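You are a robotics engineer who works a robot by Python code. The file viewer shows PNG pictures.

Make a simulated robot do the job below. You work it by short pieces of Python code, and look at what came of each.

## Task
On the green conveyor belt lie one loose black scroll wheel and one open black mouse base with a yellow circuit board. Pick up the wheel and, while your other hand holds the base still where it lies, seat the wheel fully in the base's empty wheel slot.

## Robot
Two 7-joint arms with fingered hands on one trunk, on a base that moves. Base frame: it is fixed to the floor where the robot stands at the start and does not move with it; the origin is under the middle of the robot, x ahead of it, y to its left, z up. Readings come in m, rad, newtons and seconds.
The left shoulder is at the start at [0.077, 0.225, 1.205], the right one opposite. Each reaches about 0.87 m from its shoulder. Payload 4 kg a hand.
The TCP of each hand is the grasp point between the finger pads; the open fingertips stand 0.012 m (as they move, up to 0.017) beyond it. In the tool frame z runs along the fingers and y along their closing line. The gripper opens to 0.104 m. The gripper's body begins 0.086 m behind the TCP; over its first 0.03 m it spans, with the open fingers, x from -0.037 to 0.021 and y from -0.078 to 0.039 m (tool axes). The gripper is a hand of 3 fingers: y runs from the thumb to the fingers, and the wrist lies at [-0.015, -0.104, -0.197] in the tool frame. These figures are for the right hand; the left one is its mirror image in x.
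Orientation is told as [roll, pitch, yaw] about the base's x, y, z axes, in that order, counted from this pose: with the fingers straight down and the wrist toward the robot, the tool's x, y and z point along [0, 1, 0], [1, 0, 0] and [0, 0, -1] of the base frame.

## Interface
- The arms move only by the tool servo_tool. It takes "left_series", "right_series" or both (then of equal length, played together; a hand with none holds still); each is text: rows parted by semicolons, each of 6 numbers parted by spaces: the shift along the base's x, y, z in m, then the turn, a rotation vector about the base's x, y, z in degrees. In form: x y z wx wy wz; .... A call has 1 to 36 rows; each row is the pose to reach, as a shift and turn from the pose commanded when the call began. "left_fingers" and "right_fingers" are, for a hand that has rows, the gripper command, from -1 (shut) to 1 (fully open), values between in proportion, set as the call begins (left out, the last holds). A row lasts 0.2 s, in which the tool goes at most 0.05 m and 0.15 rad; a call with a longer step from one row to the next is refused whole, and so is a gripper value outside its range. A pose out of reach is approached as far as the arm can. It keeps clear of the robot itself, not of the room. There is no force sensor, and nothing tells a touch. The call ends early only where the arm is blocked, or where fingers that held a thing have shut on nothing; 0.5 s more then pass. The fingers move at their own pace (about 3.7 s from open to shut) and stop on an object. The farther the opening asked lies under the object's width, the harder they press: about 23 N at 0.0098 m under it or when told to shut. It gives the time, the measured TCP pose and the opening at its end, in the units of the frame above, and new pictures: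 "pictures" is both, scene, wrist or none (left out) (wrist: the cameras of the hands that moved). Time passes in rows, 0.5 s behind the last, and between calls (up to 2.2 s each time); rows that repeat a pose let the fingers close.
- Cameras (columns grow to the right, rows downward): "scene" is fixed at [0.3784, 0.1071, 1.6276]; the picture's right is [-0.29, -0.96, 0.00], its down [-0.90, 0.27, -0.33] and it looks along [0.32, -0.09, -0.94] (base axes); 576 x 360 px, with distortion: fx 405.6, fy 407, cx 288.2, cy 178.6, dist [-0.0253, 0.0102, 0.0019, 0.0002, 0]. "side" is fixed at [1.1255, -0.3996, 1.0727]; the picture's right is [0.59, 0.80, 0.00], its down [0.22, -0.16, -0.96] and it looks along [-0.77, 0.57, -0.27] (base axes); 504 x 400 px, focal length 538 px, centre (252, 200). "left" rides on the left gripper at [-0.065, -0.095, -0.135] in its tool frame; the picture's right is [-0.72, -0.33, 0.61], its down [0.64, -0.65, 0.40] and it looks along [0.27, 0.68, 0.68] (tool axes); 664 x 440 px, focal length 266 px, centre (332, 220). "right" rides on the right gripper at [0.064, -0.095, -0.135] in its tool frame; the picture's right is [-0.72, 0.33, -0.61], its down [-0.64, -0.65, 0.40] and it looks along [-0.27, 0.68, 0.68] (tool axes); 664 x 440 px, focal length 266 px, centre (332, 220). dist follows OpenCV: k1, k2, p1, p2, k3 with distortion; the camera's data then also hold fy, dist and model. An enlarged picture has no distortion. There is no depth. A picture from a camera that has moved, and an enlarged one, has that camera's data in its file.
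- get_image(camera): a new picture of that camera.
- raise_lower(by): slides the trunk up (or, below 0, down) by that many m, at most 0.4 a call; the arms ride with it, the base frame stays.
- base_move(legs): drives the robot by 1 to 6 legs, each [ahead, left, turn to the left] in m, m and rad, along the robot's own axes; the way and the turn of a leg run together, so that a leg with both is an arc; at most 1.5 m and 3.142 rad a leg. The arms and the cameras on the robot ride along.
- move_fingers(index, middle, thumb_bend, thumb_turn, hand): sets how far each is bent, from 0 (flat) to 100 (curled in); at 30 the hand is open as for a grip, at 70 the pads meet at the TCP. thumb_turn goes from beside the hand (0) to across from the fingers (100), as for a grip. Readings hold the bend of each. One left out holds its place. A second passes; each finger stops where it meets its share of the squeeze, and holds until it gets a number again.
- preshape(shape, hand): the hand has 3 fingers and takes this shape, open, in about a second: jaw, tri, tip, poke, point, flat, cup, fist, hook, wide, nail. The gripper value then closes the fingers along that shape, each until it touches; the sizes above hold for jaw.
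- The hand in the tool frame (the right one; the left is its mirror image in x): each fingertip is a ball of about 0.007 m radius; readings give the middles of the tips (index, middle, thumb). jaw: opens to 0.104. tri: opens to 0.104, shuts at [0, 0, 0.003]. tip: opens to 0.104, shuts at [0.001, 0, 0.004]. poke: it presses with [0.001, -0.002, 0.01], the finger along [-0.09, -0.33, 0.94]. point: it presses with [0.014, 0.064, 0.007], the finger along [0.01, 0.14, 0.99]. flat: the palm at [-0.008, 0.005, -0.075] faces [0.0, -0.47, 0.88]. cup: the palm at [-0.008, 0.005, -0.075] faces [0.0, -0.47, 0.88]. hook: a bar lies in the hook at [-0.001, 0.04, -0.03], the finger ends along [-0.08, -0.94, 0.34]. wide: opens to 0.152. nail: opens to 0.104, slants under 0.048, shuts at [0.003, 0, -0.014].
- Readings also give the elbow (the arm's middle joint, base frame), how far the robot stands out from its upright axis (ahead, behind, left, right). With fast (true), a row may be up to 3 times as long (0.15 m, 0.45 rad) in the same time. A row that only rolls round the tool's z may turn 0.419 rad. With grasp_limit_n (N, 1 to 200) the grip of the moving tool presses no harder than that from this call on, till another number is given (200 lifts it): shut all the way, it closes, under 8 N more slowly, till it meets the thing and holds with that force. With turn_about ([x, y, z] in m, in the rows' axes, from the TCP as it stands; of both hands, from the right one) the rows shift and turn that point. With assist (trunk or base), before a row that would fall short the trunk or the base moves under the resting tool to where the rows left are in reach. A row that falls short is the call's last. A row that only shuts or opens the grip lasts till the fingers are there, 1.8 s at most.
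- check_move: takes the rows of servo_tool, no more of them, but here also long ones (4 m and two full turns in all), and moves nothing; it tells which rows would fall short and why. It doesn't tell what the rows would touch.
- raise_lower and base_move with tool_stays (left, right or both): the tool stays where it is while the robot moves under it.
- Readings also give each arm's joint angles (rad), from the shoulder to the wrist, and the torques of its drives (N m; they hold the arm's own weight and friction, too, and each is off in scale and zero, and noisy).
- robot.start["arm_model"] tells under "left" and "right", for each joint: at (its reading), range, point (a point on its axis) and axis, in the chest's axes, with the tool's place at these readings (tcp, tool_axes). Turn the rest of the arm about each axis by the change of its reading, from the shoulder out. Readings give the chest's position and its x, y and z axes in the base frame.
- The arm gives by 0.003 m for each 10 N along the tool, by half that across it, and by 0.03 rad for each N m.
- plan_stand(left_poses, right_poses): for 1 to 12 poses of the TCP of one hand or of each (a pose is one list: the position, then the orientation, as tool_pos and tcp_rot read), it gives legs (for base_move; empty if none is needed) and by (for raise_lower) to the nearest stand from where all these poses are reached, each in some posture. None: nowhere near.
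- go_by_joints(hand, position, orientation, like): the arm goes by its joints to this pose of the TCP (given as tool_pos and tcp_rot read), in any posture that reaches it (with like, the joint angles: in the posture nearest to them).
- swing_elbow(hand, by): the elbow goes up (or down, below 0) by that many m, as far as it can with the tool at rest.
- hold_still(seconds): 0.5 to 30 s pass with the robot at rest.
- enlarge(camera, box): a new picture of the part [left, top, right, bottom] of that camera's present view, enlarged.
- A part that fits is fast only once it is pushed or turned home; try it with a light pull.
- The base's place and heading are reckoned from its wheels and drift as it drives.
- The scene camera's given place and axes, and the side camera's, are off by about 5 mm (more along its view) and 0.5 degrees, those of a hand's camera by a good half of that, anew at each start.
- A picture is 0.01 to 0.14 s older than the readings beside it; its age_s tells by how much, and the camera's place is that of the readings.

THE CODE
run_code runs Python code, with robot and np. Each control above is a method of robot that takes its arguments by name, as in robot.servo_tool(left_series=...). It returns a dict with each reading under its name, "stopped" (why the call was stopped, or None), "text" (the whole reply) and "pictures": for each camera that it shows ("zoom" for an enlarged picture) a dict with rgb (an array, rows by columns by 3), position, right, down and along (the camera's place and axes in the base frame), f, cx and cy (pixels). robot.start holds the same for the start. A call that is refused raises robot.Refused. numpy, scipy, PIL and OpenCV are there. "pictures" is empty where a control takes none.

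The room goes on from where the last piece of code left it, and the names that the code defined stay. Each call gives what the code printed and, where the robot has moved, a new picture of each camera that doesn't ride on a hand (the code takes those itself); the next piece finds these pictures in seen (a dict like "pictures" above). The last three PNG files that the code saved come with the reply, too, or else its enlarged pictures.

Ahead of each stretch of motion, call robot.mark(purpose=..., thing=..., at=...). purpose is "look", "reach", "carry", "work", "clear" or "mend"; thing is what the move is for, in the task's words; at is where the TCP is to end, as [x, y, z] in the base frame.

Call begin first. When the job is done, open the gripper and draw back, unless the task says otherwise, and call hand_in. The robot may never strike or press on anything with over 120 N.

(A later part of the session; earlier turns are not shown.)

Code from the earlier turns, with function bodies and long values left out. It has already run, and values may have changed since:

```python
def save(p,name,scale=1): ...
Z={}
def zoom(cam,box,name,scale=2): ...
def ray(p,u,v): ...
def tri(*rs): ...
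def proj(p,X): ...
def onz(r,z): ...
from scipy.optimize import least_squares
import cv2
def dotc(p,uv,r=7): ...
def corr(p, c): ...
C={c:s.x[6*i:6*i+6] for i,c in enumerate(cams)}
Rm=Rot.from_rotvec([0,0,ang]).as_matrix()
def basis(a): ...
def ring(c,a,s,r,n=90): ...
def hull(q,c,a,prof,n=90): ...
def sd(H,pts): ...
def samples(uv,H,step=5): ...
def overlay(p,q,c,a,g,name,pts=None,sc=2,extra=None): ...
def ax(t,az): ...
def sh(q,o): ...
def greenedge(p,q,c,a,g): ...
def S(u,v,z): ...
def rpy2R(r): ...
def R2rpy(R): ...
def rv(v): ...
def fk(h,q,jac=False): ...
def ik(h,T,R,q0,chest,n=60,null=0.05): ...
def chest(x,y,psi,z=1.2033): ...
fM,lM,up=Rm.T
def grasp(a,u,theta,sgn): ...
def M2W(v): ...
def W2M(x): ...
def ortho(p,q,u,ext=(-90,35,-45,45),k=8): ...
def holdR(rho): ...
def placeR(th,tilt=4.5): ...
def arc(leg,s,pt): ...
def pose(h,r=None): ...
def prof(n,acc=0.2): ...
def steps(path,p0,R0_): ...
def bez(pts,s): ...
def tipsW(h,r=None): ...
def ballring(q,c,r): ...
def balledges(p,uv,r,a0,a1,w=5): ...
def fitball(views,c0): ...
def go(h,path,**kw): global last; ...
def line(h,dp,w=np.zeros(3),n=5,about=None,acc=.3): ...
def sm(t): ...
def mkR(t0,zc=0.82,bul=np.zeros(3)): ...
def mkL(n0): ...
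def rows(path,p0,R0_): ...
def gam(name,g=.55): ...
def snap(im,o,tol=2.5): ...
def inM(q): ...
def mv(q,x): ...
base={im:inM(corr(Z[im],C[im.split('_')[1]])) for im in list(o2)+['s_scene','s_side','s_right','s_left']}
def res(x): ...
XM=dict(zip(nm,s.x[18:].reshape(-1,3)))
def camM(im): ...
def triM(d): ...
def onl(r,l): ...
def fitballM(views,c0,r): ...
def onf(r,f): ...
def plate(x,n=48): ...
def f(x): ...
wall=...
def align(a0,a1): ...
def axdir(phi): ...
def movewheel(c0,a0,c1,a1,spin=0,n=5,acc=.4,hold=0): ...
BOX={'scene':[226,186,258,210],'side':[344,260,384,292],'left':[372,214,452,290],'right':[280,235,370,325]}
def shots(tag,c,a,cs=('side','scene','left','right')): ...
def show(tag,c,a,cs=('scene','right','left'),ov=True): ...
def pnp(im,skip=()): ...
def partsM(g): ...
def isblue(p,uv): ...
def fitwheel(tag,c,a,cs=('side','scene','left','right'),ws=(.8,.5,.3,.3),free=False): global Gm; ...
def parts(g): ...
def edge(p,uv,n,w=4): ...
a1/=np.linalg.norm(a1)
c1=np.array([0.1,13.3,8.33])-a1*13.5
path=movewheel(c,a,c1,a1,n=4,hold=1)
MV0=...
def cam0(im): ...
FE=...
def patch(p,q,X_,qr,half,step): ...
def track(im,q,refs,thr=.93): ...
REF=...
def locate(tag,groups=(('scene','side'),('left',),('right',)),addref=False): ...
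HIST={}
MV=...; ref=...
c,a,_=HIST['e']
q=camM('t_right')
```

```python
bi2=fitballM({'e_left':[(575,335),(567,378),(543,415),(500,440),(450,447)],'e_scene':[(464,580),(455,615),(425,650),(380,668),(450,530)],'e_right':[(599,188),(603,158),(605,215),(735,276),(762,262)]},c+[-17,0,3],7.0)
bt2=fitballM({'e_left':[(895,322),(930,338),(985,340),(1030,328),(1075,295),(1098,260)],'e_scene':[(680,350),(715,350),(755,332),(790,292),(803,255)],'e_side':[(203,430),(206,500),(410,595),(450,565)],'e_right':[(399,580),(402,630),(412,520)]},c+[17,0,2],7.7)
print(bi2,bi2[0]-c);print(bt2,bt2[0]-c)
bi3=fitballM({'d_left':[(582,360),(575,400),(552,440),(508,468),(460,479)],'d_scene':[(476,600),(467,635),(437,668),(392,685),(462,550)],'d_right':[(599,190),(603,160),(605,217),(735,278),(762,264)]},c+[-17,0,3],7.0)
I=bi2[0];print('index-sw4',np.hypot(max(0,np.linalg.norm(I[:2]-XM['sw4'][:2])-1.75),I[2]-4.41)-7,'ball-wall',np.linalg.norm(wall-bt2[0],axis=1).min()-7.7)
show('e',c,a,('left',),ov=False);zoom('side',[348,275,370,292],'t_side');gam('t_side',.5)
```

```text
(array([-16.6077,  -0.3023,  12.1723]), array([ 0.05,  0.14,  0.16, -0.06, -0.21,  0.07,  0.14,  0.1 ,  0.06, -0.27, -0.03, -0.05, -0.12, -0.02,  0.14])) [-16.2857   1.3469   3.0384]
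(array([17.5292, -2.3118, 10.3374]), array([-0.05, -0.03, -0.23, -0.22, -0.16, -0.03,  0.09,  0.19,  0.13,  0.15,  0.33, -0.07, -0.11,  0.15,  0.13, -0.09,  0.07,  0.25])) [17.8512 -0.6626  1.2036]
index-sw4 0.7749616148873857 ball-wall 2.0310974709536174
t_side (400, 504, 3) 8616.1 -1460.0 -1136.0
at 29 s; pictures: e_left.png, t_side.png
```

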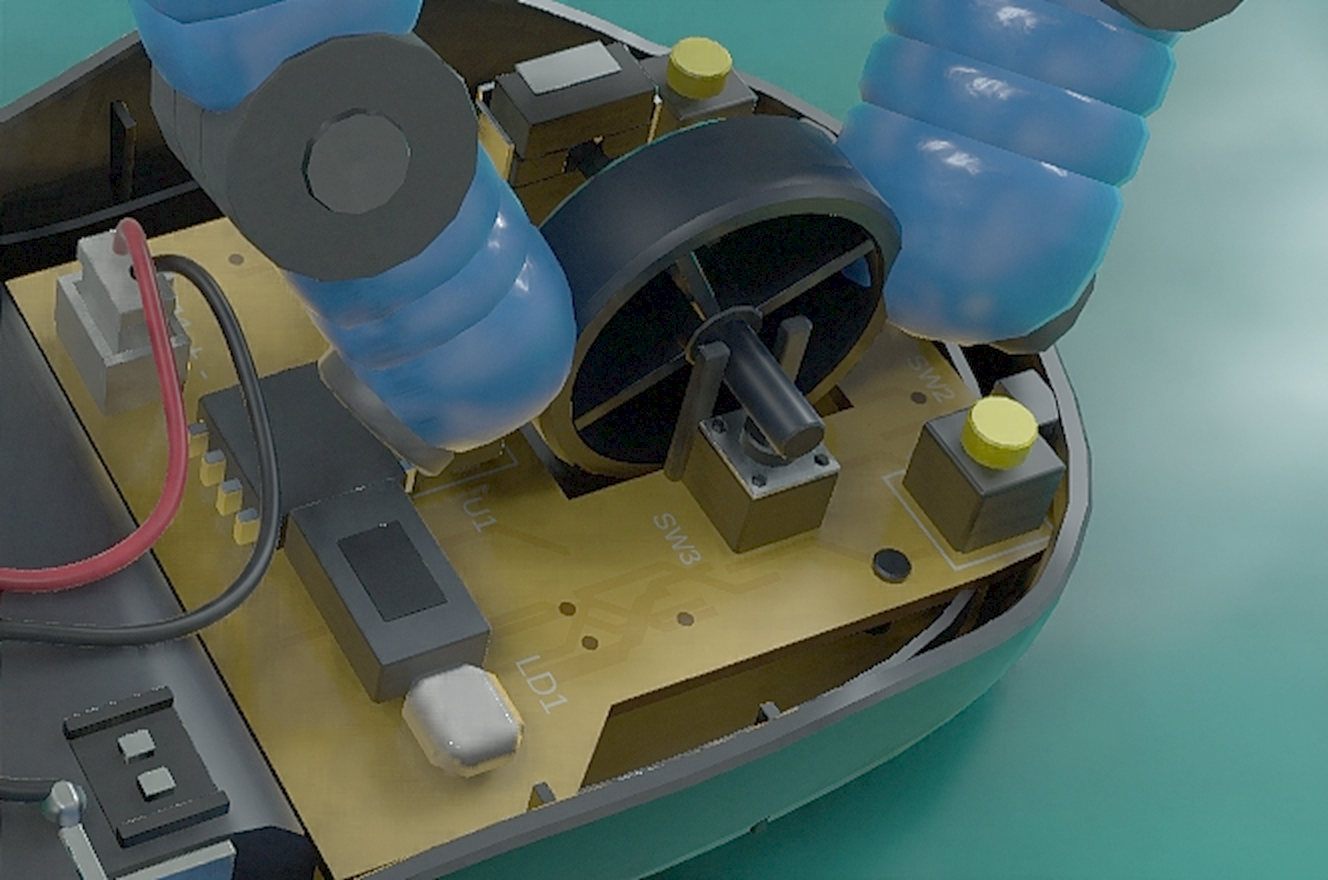

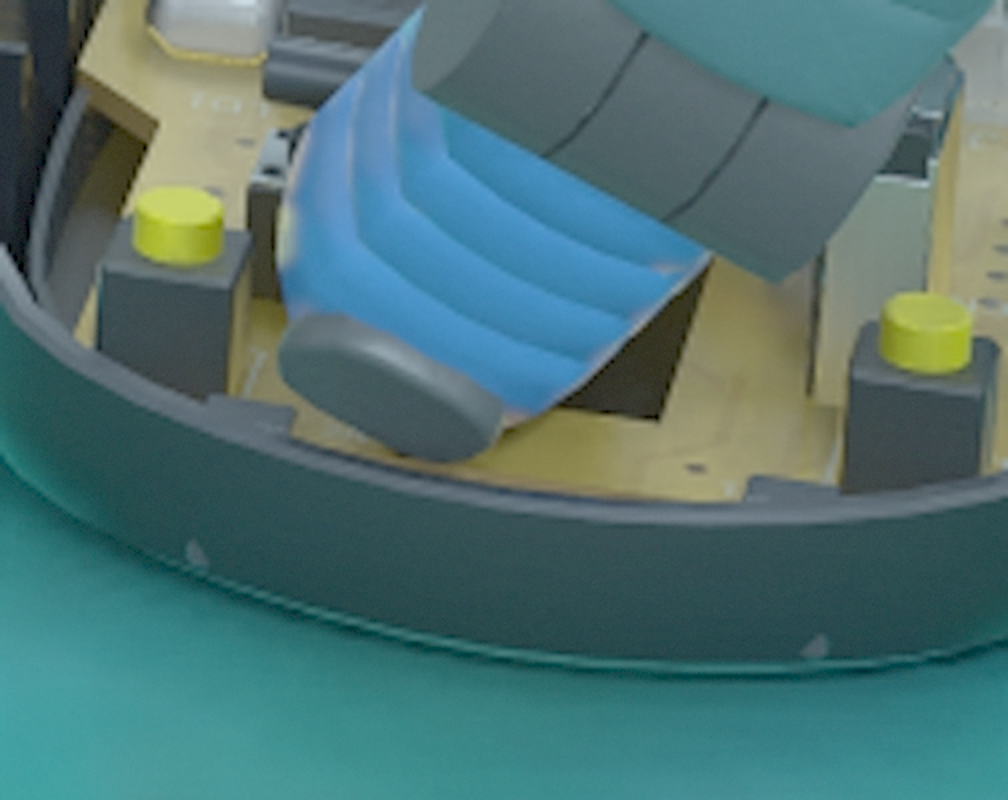

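```python
def shots(tag):
    for n in ('side','scene','left','right'): Z[f'{tag}_{n}']=robot.enlarge(camera=n,box=BOX[n])['pictures']['zoom']
    locate(tag)
shots('f');c,a=fitwheel('f',c,a,ws=(.4,.3,.25))
for cs in [('side','scene','left'),('side','left'),('left','right','side')]: fitwheel('f',c,a,cs=cs,ws=(.4,.3,.25))
for n in ['e_right','t_right','f_right']:print(Z[n]['position'],Z[n]['along'])
show('f',c,a)
```

```text
f ('scene', 'side') [22, 21] med 0.025 [-0.471  -0.1315 -0.3326  0.0107  0.0009 -0.0229]
f ('left',) [33] med 0.016 [-1.8376 -8.7837  0.0674  0.0085 -0.0004 -0.0164]
f ('right',) [23] med 0.017 [-0.0191 -9.417  -1.4646 -0.021   0.0072 -0.0192]
centre [-0.32 -1.65  9.12] yaw,pitch [ 1.33 -1.85] hex tip [-0.01 11.84  8.69] round tip [ -0.58 -12.84   9.48] med 0.058 386
centre [-0.35 -1.67  9.17] yaw,pitch [ 1.32 -1.81] hex tip [-0.04 11.82  8.74] round tip [ -0.6  -12.87   9.52] med 0.057 329
centre [-0.35 -1.69  9.17] yaw,pitch [ 1.41 -1.77] hex tip [-0.01 11.8   8.75] round tip [ -0.62 -12.88   9.52] med 0.056 212
centre [-0.29 -1.64  9.11] yaw,pitch [ 1.39 -1.86] hex tip [ 0.03 11.85  8.67] round tip [ -0.57 -12.83   9.47] med 0.055 276
[0.7344 0.0581 0.9115] [-0.493   0.5702 -0.6572]
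[0.7344 0.0581 0.9115] [-0.493   0.5702 -0.6572]
[0.7344 0.0581 0.9115] [-0.493   0.5702 -0.6572]
at 29 s; pictures: f_scene.png, f_right.png, f_left.png
```

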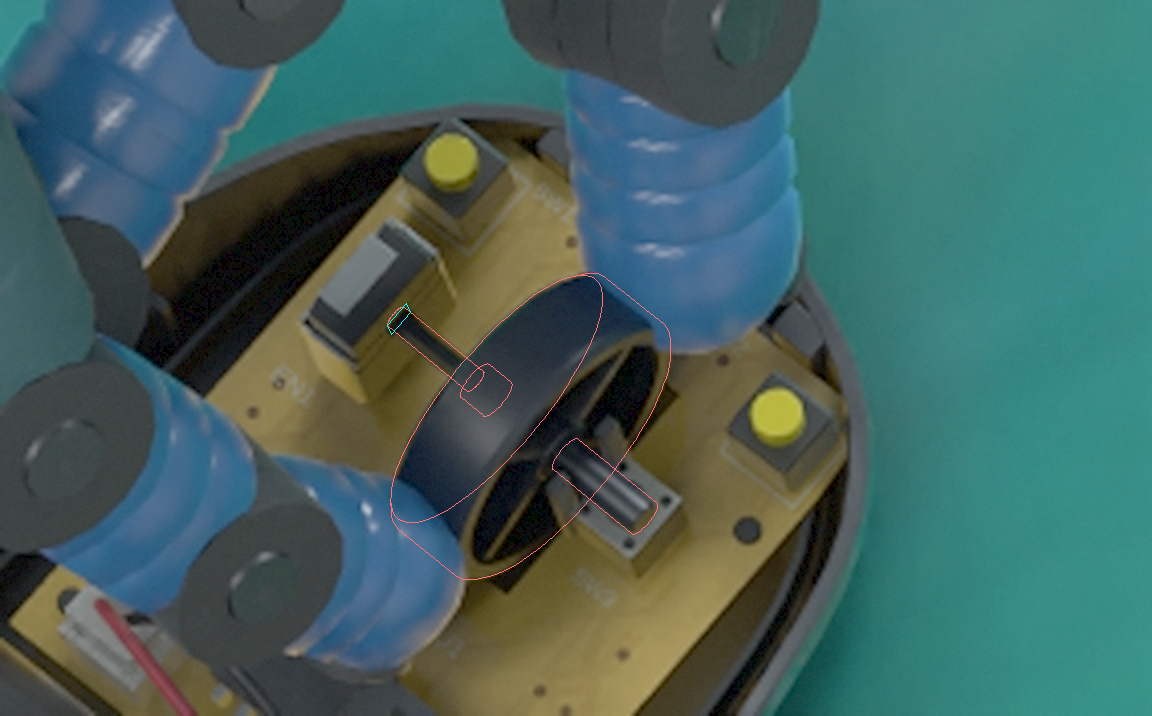

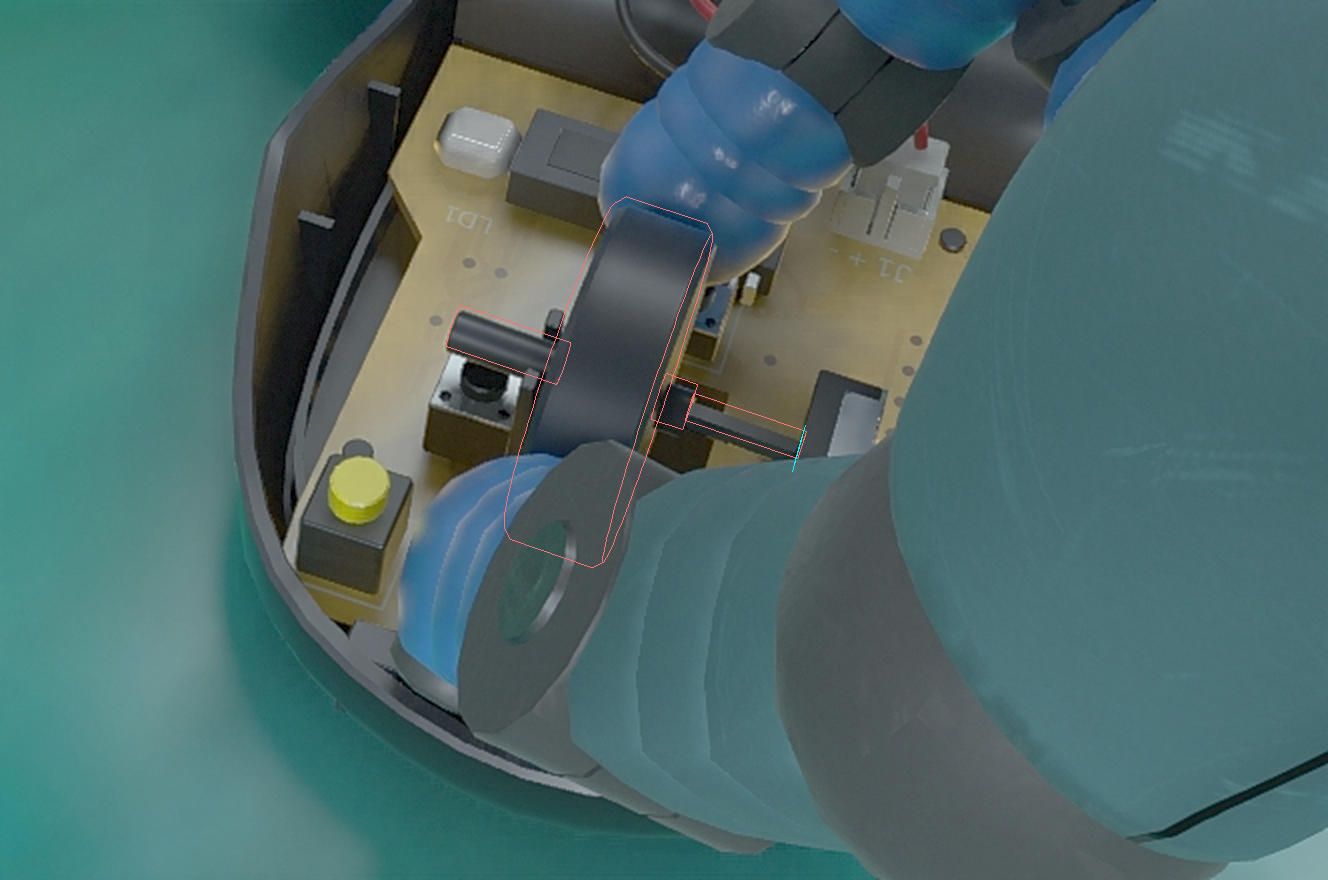

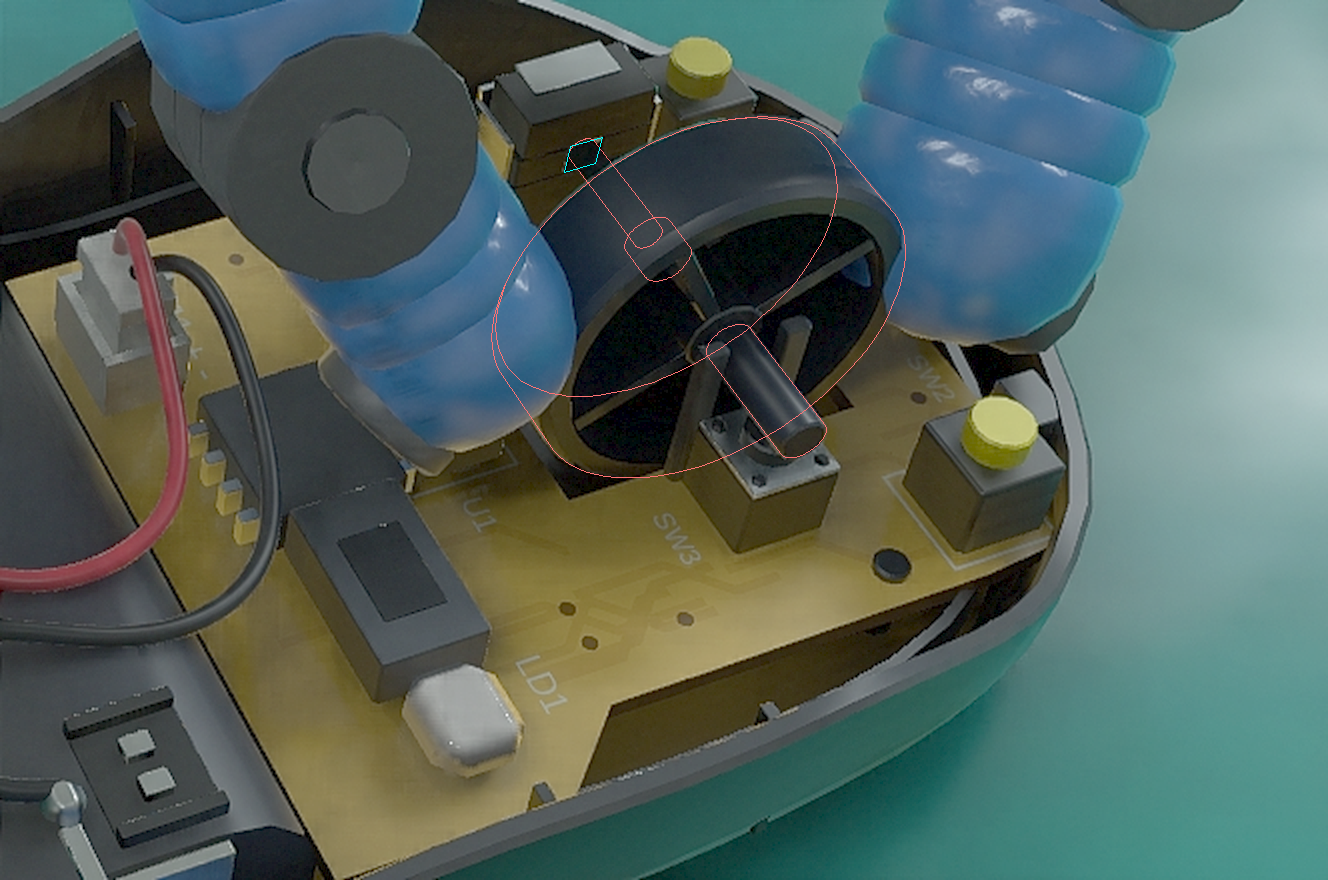

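```python
o=dict(d3=(770,360),d4=(501,273),d5=(469,263),d6=(436,321),r1=(916,341),r2=(908,371),sw2=(360,483),postB=(555,315));snap('f_right',o,1.5)
q0=cam0('f_right');x0=MV['right'].copy()
s=least_squares(lambda x:np.r_[np.array([(proj(mv(q0,x),XM[k])*2-uv)/(.6 if k[0] in 'dr' else 1.5) for k,uv in o.items()]).ravel(),(x[3:]-x0[3:])/.008],x0,x_scale=[1,1,1,.01,.01,.01])
print(s.x,x0,s.fun.round(1));MV['right']=s.x;REF['right']=[(Z['f_right'],camM('f_right'))]
for n in ['left','scene','side']: REF[n].append((Z['f_'+n],camM('f_'+n)))
c,a=fitwheel('f',c,a,ws=(.6,.4,.3,.25))
for cs in [('left','right'),('right','side','scene')]: fitwheel('f',c,a,cs=cs,ws=(.6,.4,.3,.25))
q=camM('t_right')
for uv in [(755,476),(408,348),(383,437),(650,535)]: print('hex',onf(ray(q,uv[0]/2,uv[1]/2),0).round(2))
show('t',c,a,('right','left'))
```

```text
[ 0.2761 -9.1007 -0.6942  0.0003  0.0056 -0.0141] [-0.0191 -9.417  -1.4646 -0.021   0.0072 -0.0192] [ 0.3 -0.9  0.2  1.1 -0.4  0.3  0.  -0.5 -0.3 -0.1  0.7 -0.  -0.5 -2.  -0.5  2.6  2.7 -0.2  0.6]
centre [-0.3  -1.63  9.09] yaw,pitch [ 1.26 -1.89] hex tip [-0.   11.86  8.64] round tip [ -0.55 -12.82   9.46] med 0.049 469
centre [-0.27 -1.61  9.07] yaw,pitch [ 1.29 -1.82] hex tip [ 0.03 11.88  8.64] round tip [ -0.53 -12.81   9.42] med 0.04 321
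centre [-0.31 -1.63  9.06] yaw,pitch [ 1.09 -2.08] hex tip [-0.06 11.86  8.57] round tip [ -0.53 -12.82   9.46] med 0.045 300
hex [ 0.   11.69 10.02]
hex [ 0.    4.17 10.56]
hex [0.   4.14 7.49]
hex [0.   9.99 7.08]
at 29 s; pictures: t_right.png, t_left.png
```

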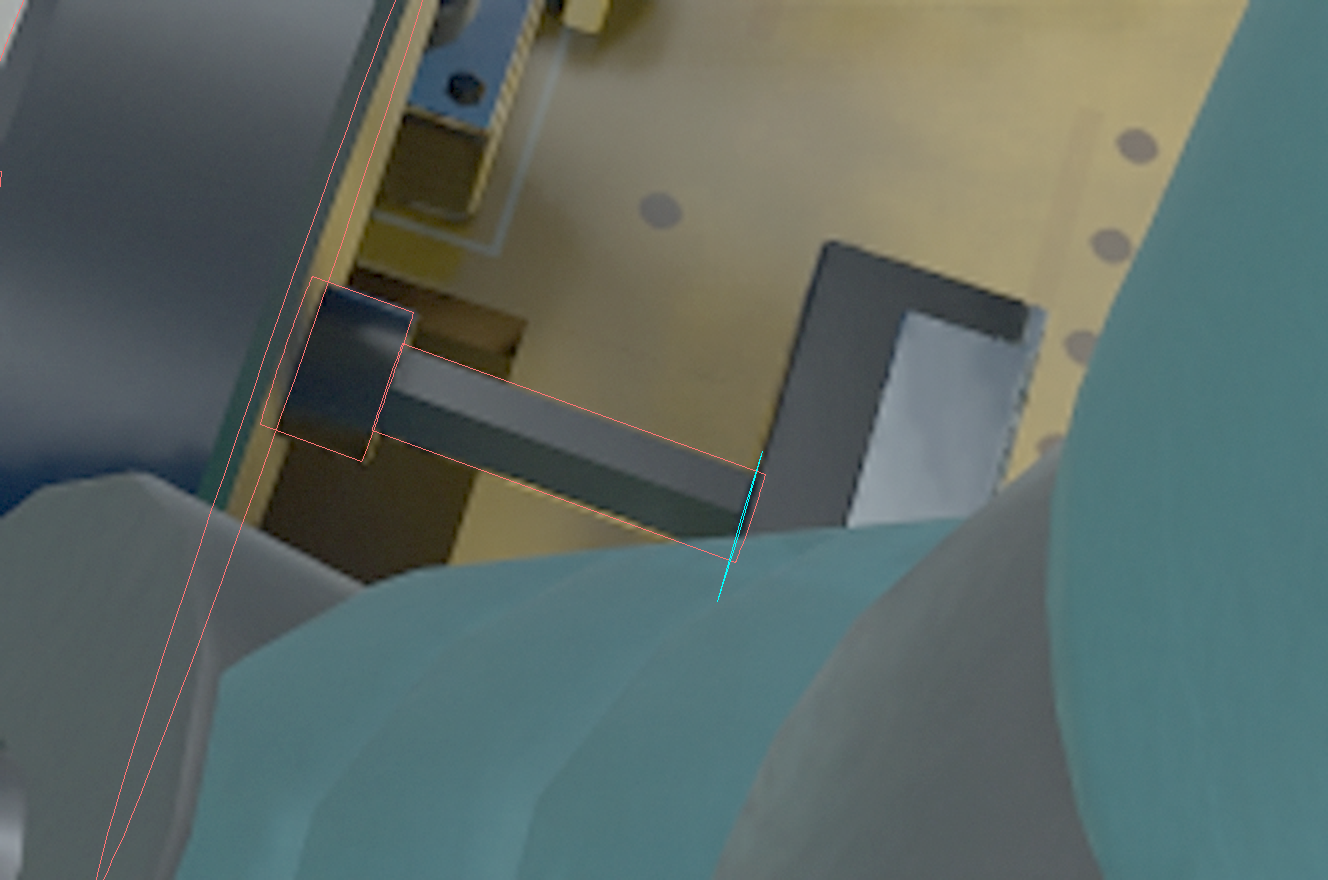

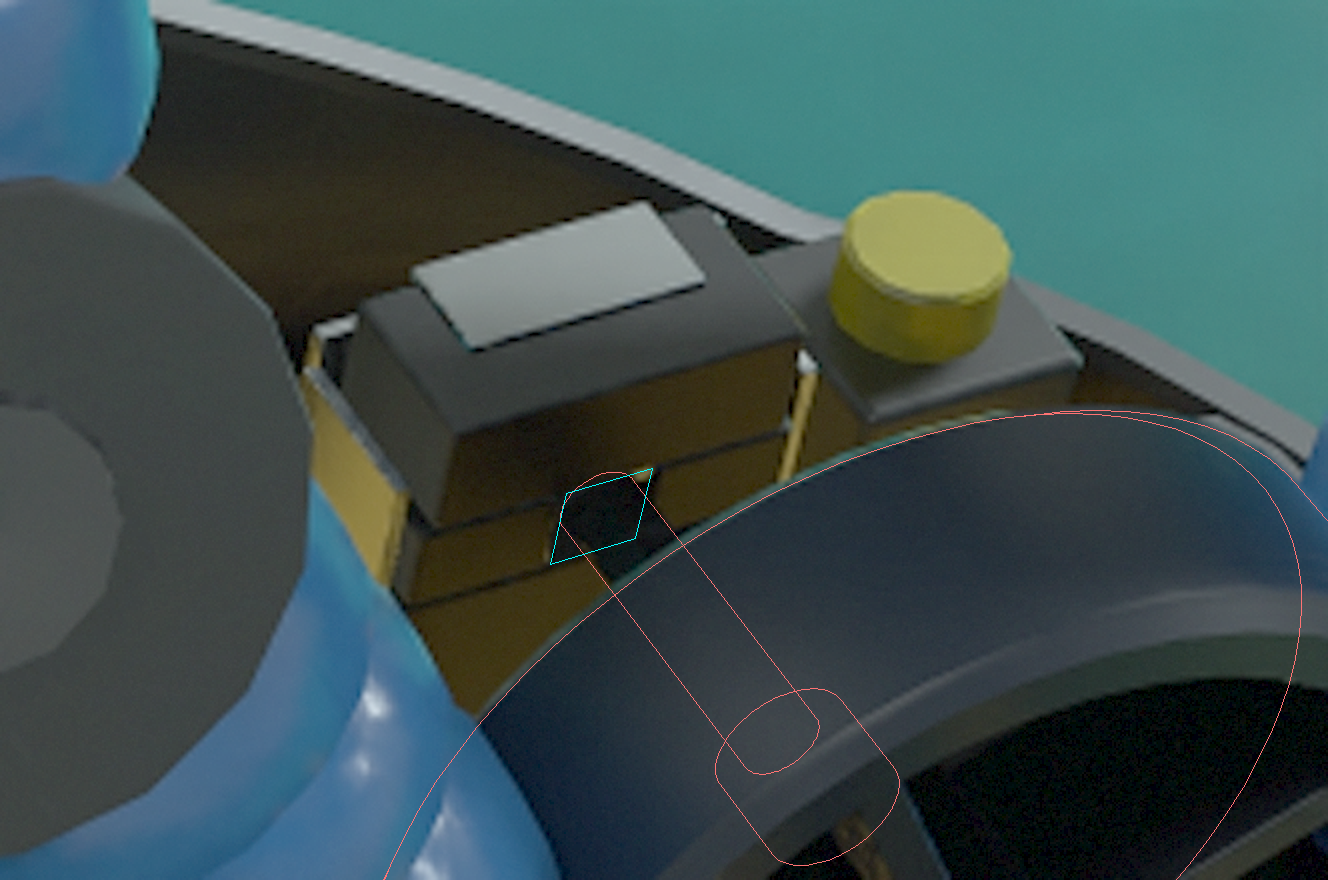

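```python
RMC=Rm@rv(MV['scene'][3:]+[-.001,-.001,.006]).T
a1=np.array([np.radians(1.0),1,np.radians(-2.4)]);a1/=np.linalg.norm(a1)
c1=np.array([0.05,11.7,8.15])-a1*13.5;print(c1-c)
path=movewheel(c,a,c1,a1,spin=1.5,n=3,hold=1)
r=go('right',path)
shots('g');c,a=fitwheel('g',c1,a1,ws=(.7,.5,.3,.25));show('g',c,a,('side','right','left'))
```

```text
[ 0.1137 -0.1539 -0.3707]
stopped | None | t | 30.3 | tool_pos=[0.6648, 0.1401, 0.7714] | tcp_rot=[0.576, -0.11, 2.113] | grip_width=0.0194 | fingertips=[[0.0014, 0.0172, 0.0048], [-0.0074, -0.0026, -0.0593], [0.0005, -0.0176, 0.0029]] | joint angles=[0.38, 0.735, -0.565, 1.401, 1.7, -1.752, -1.176] | joint torques=[10.49, 6.88, 5.39, 3.82, 0.75, -0.11, -0.05] | cmd | [0.6661 0.1421 0.7725] | [ 0.5758 -0.111   2.1096]
g ('scene', 'side') [23, 20] med 0.016 [ 0.0828  0.7292 -0.1159  0.0033  0.0004 -0.0055]
g ('left',) [37] med 0.012 [-0.9936 -7.9806  0.2419  0.0023 -0.0001  0.0019]
g ('right',) [17] med 0.022 [ 0.1918 -8.2332  0.7902 -0.0047  0.0032  0.0023]
centre [ 0.12 -1.16  9.07] yaw,pitch [ 0.72 -3.88] hex tip [ 0.29 12.31  8.15] round tip [ -0.02 -12.33   9.83] med 0.07 391
at 30 s; pictures: scene, side, g_side.png, g_right.png, g_left.png
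```

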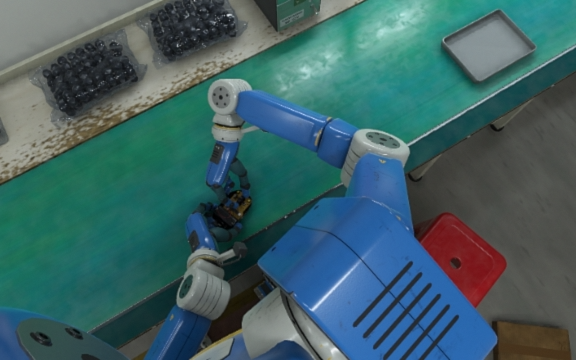

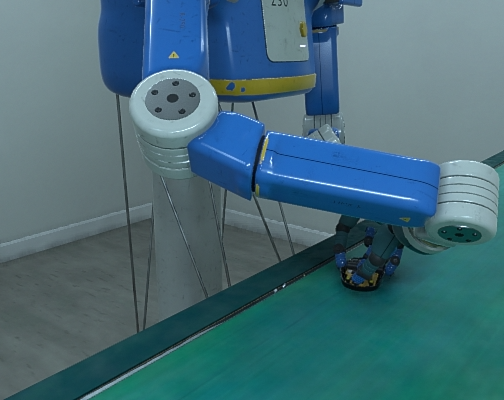

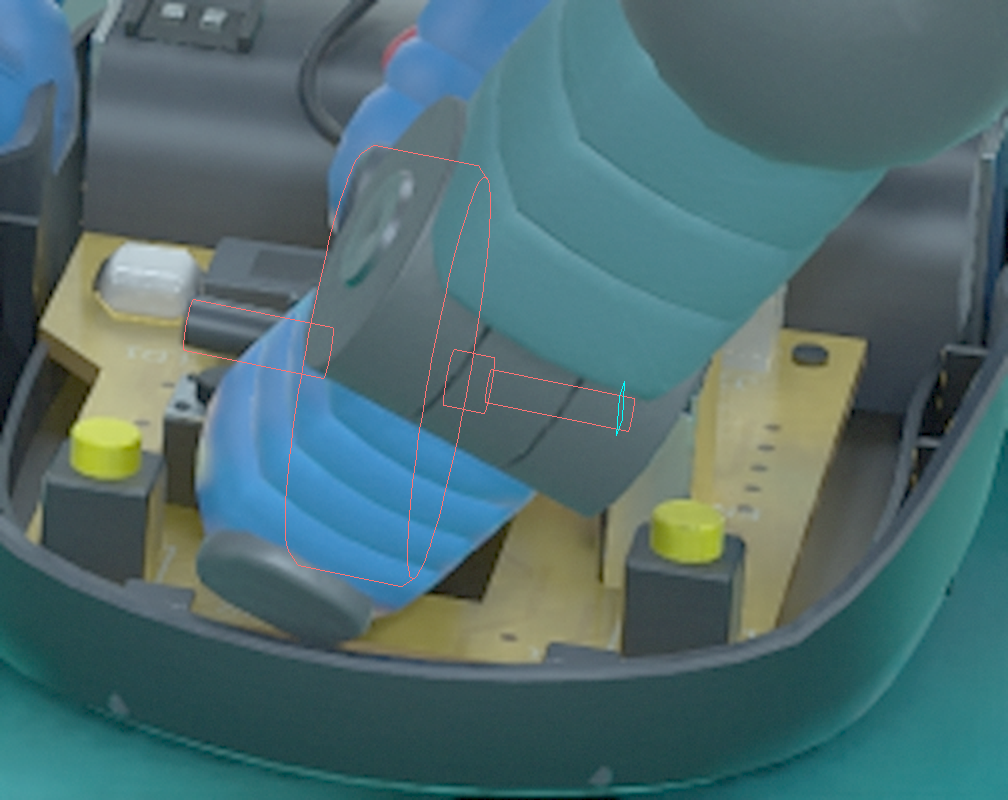

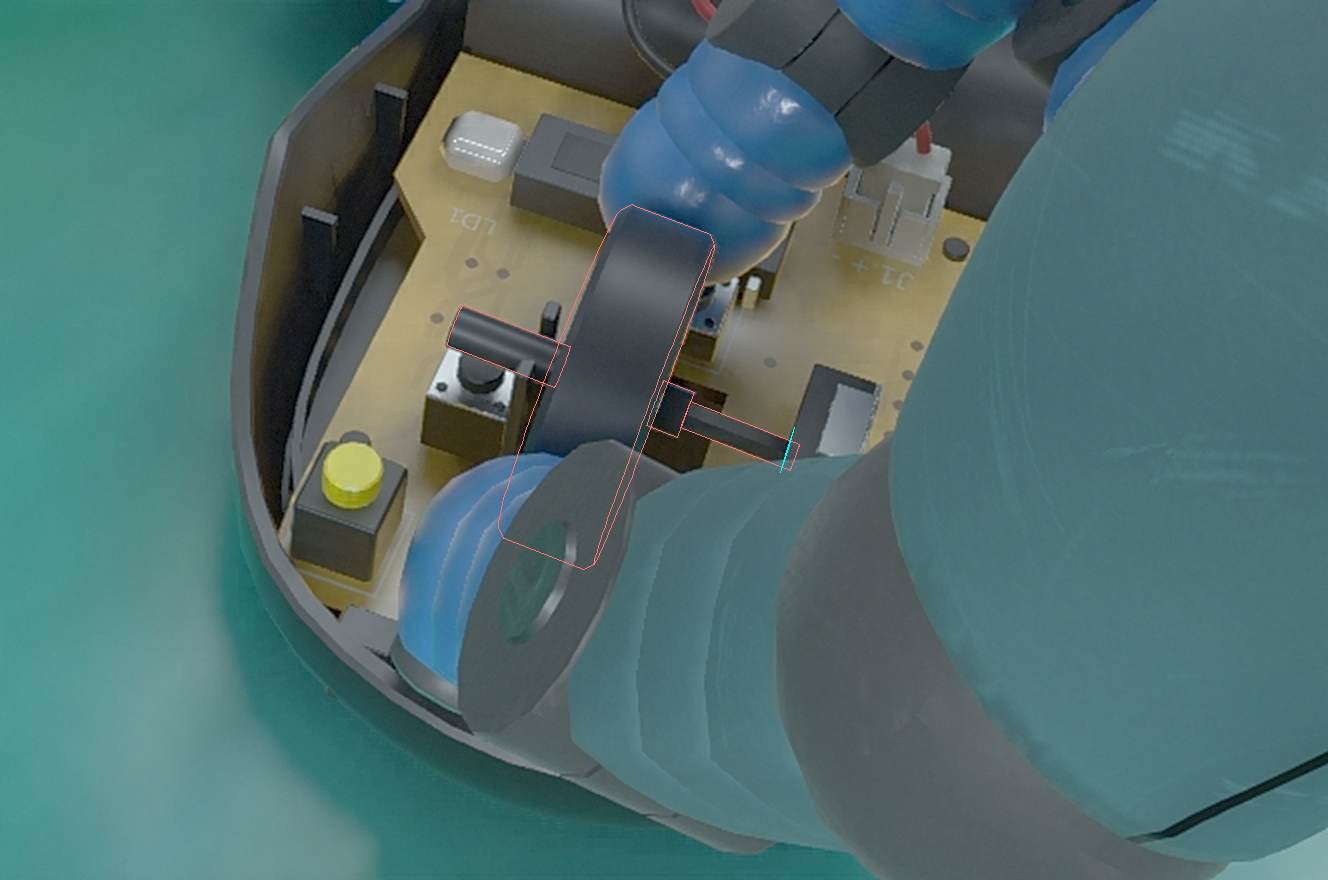

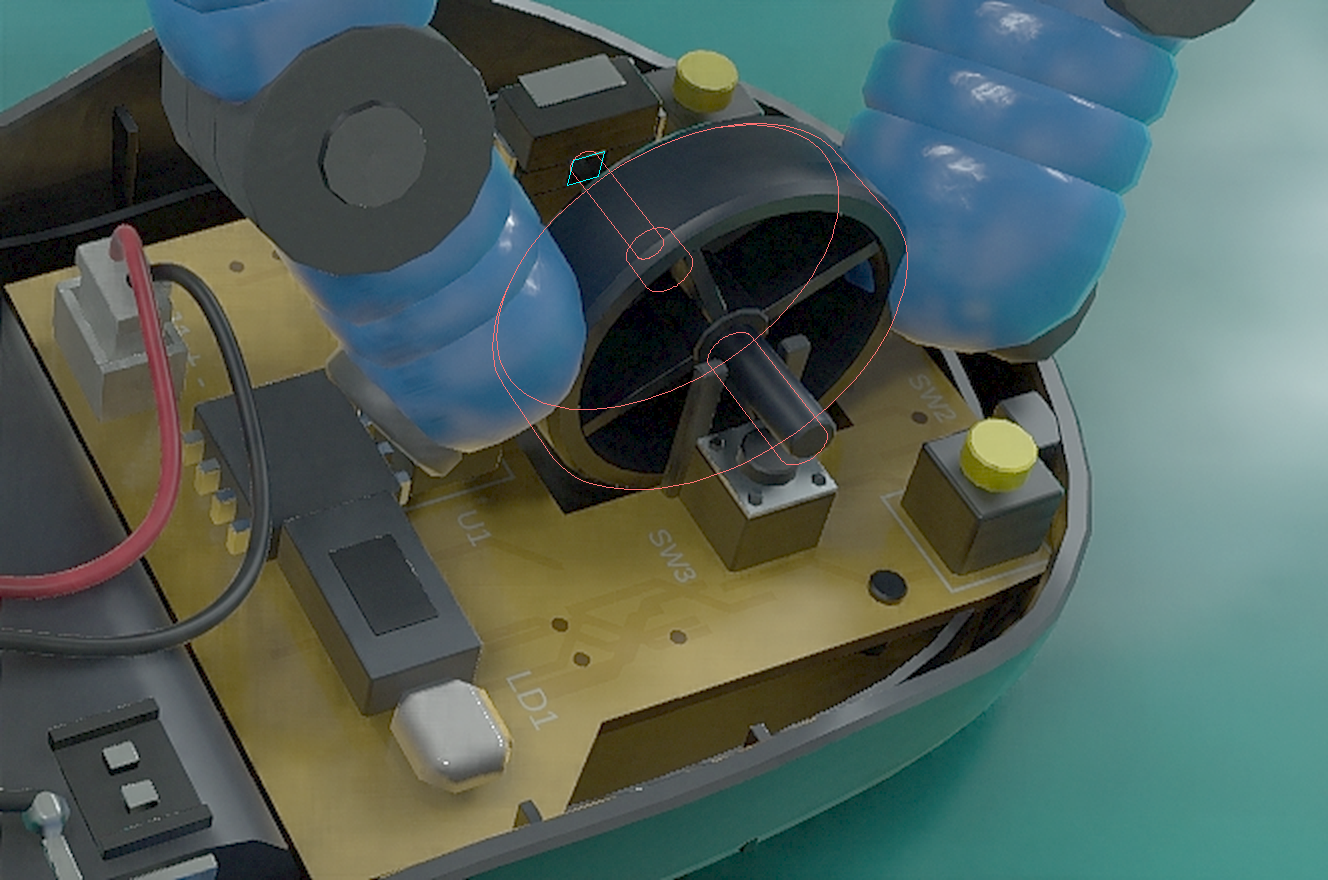

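```python
def bestfit(tag,c0,a0,ls=(0,.5,1.0)):
    import io,contextlib
    res_=[]
    for dl in ls:
        b=io.StringIO()
        with contextlib.redirect_stdout(b): cc,aa=fitwheel(tag,np.array(c0)+[0,dl,0],a0,ws=(.7,.5,.4,.3,.25))
        t_=b.getvalue();print(t_,end='');res_.append((float(t_.split()[-2])/int(t_.split()[-1]),cc,aa))
    return min(res_,key=lambda x:x[0])[1:]
c,a=bestfit('g',c+[.25,0,0],a);show('g',c,a,('scene','right','left'))
```

```text
centre [ 0.33 -1.18  9.33] yaw,pitch [-0.47 -5.02] hex tip [ 0.22 12.27  8.14] round tip [  0.43 -12.34  10.31] med 0.049 483
centre [ 0.33 -1.18  9.33] yaw,pitch [-0.47 -5.01] hex tip [ 0.22 12.27  8.14] round tip [  0.43 -12.34  10.31] med 0.049 483
centre [ 0.33 -0.31  9.22] yaw,pitch [-0.56 -5.3 ] hex tip [ 0.2  13.13  7.97] round tip [  0.44 -11.46  10.26] med 0.067 388
at 30 s; pictures: g_scene.png, g_right.png, g_left.png
```

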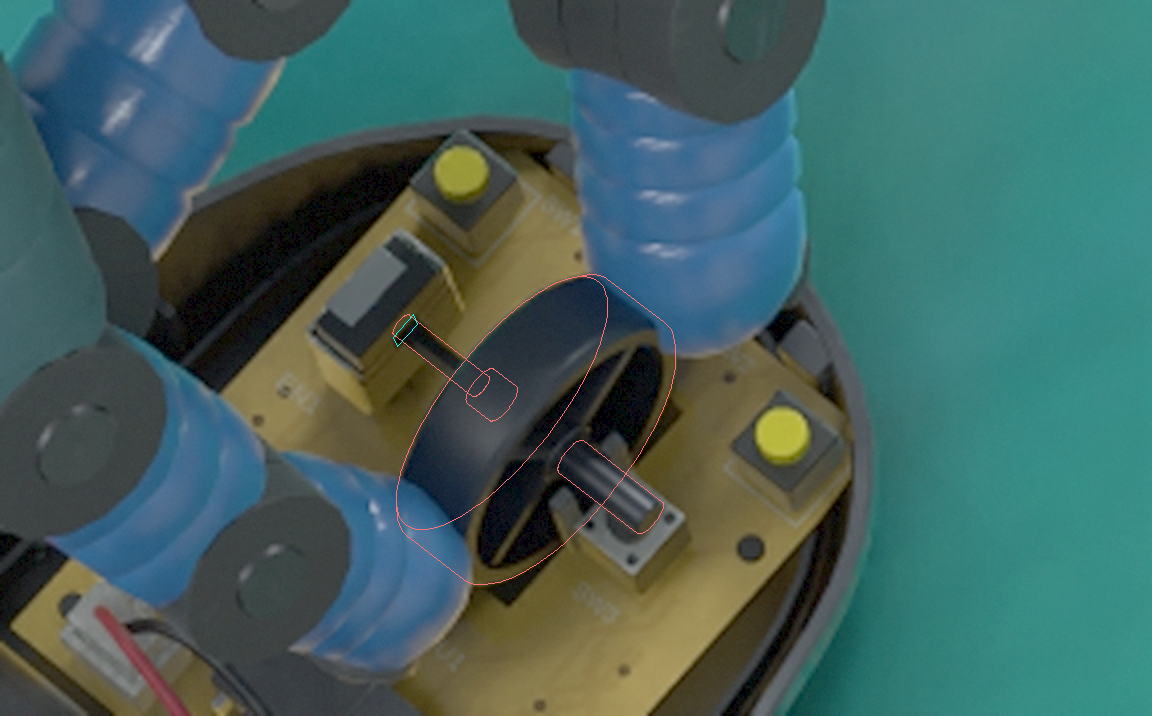

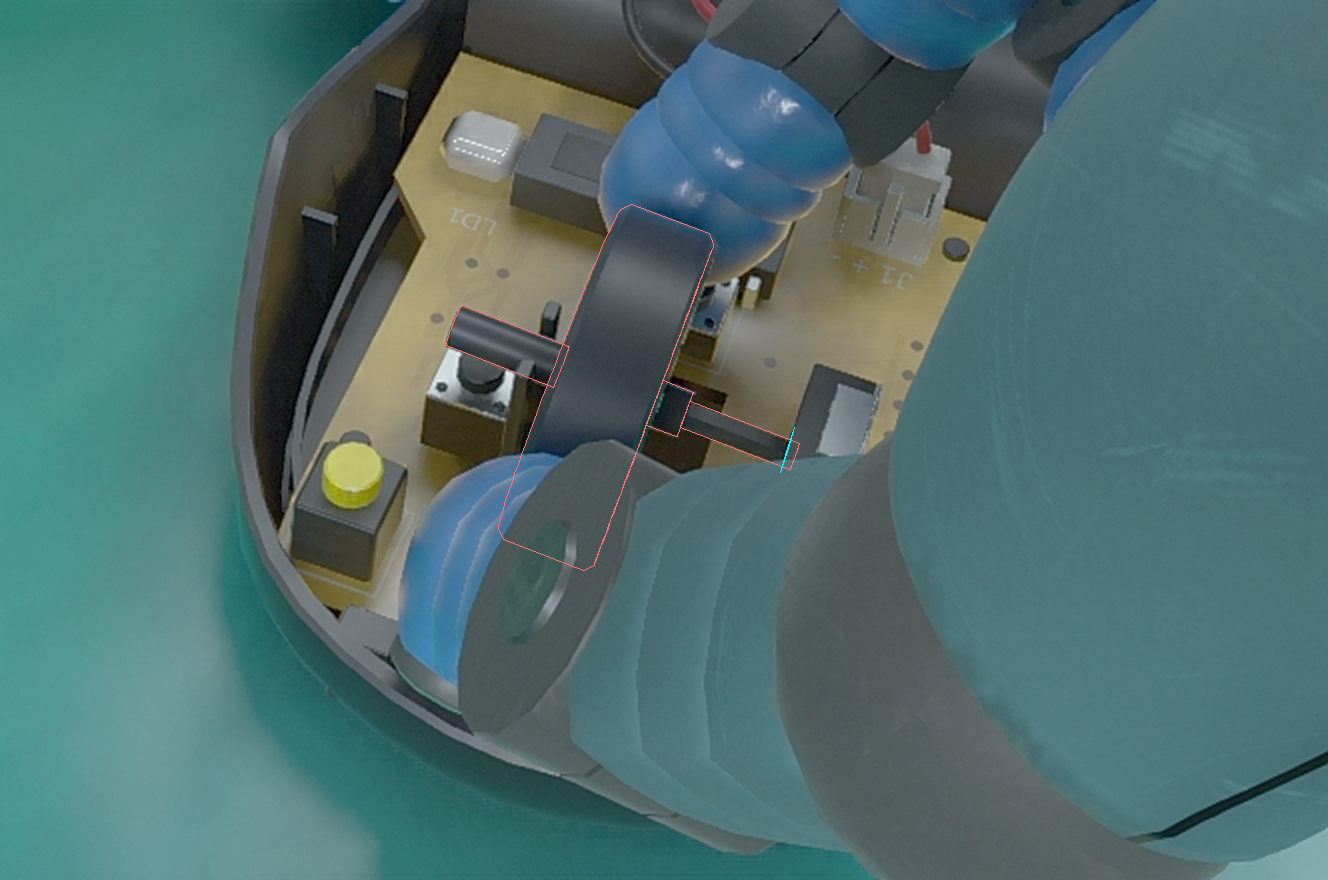

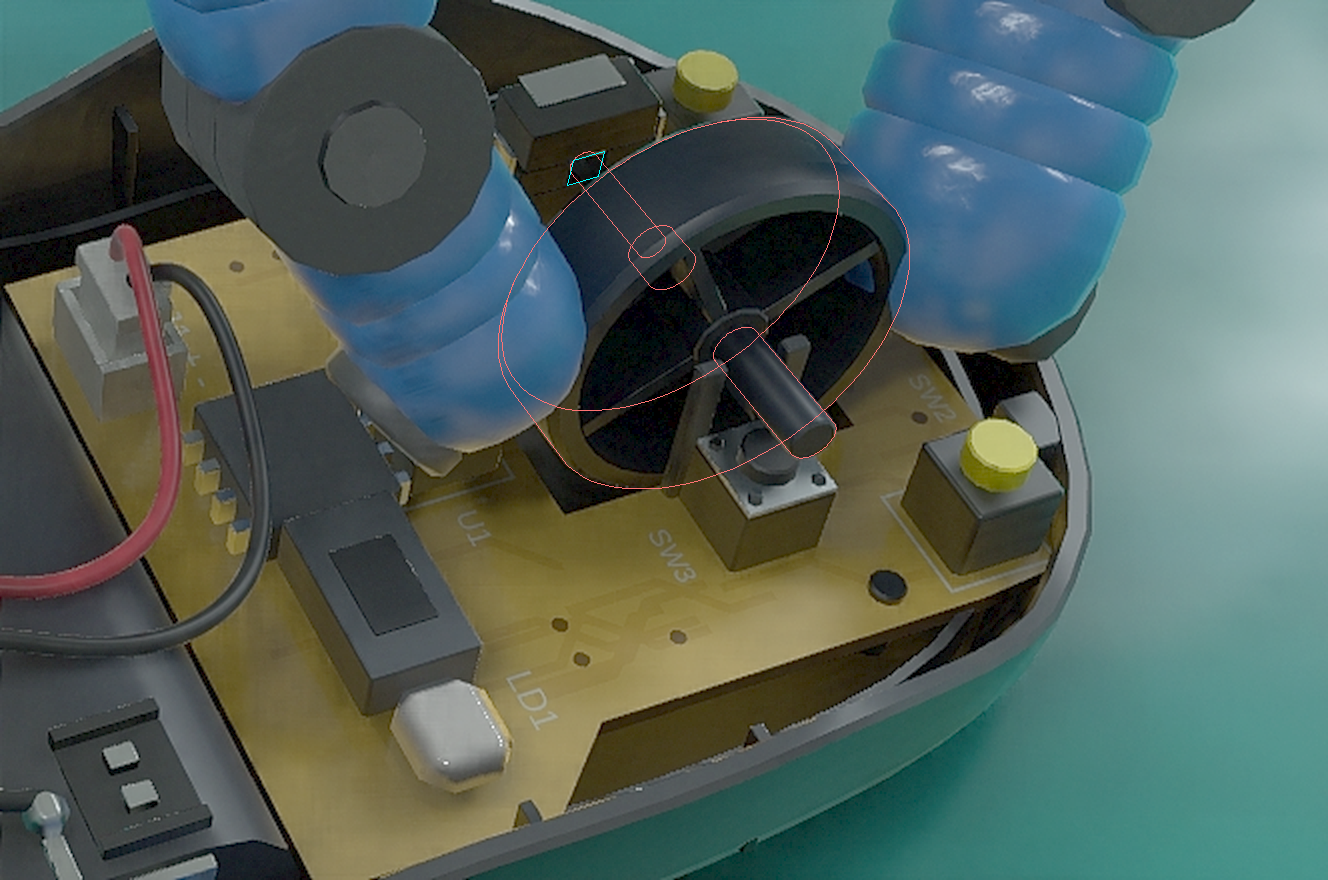

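```python
RMC=Rm@rv(MV['scene'][3:]+[-.001,-.001,.006]).T
a1=axdir(1.8);c1=np.array([0.1,1.3,8.55]);print(c1-c)
path=movewheel(c,a,c1,a1,n=5,hold=1)
r=go('right',path)
shots('h');c,a=bestfit('h',c1,a1,ls=(-1.8,-1.2,-.6,0));show('h',c,a,('side','right','left'))
```

```text
[-0.2338  2.4803 -0.7752]
stopped | None | t | 31.6 | tool_pos=[0.6672, 0.1428, 0.7709] | tcp_rot=[0.521, -0.112, 2.109] | grip_width=0.0204 | fingertips=[[-0.0005, 0.0169, 0.0046], [-0.0074, -0.0026, -0.0593], [-0.0002, -0.0175, 0.0035]] | joint angles=[0.358, 0.749, -0.548, 1.443, 1.688, -1.717, -1.19] | joint torques=[10.31, 7.25, 5.7, 3.94, 0.71, -0.06, -0.04] | cmd | [0.6677 0.1435 0.7719] | [ 0.5192 -0.1135  2.1077]
h ('scene', 'side') [21, 23] med 0.019 [ 0.0214  0.4715 -0.0986  0.0029  0.0002 -0.009 ]
h ('left',) [32] med 0.01 [-1.0911 -8.1942  0.3741  0.0016 -0.0013 -0.0015]
h ('right',) [15] med 0.015 [ 0.2512 -8.4405 -0.1911 -0.0064  0.006   0.0026]
centre [ 0.25 -0.6   8.29] yaw,pitch [-0.12 -0.68] hex tip [ 0.22 12.9   8.13] round tip [  0.27 -11.8    8.43] med 0.081 315
centre [0.26 0.55 8.31] yaw,pitch [-0.19 -0.86] hex tip [ 0.21 14.05  8.11] round tip [  0.29 -10.64   8.48] med 0.084 322
centre [0.27 1.33 8.35] yaw,pitch [-0.26 -1.45] hex tip [ 0.21 14.82  8.  ] round tip [ 0.32 -9.87  8.63] med 0.063 462
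centre [0.27 1.33 8.34] yaw,pitch [-0.27 -1.45] hex tip [ 0.2  14.82  8.  ] round tip [ 0.32 -9.87  8.63] med 0.063 463
at 32 s; pictures: scene, side, h_side.png, h_right.png, h_left.png
```

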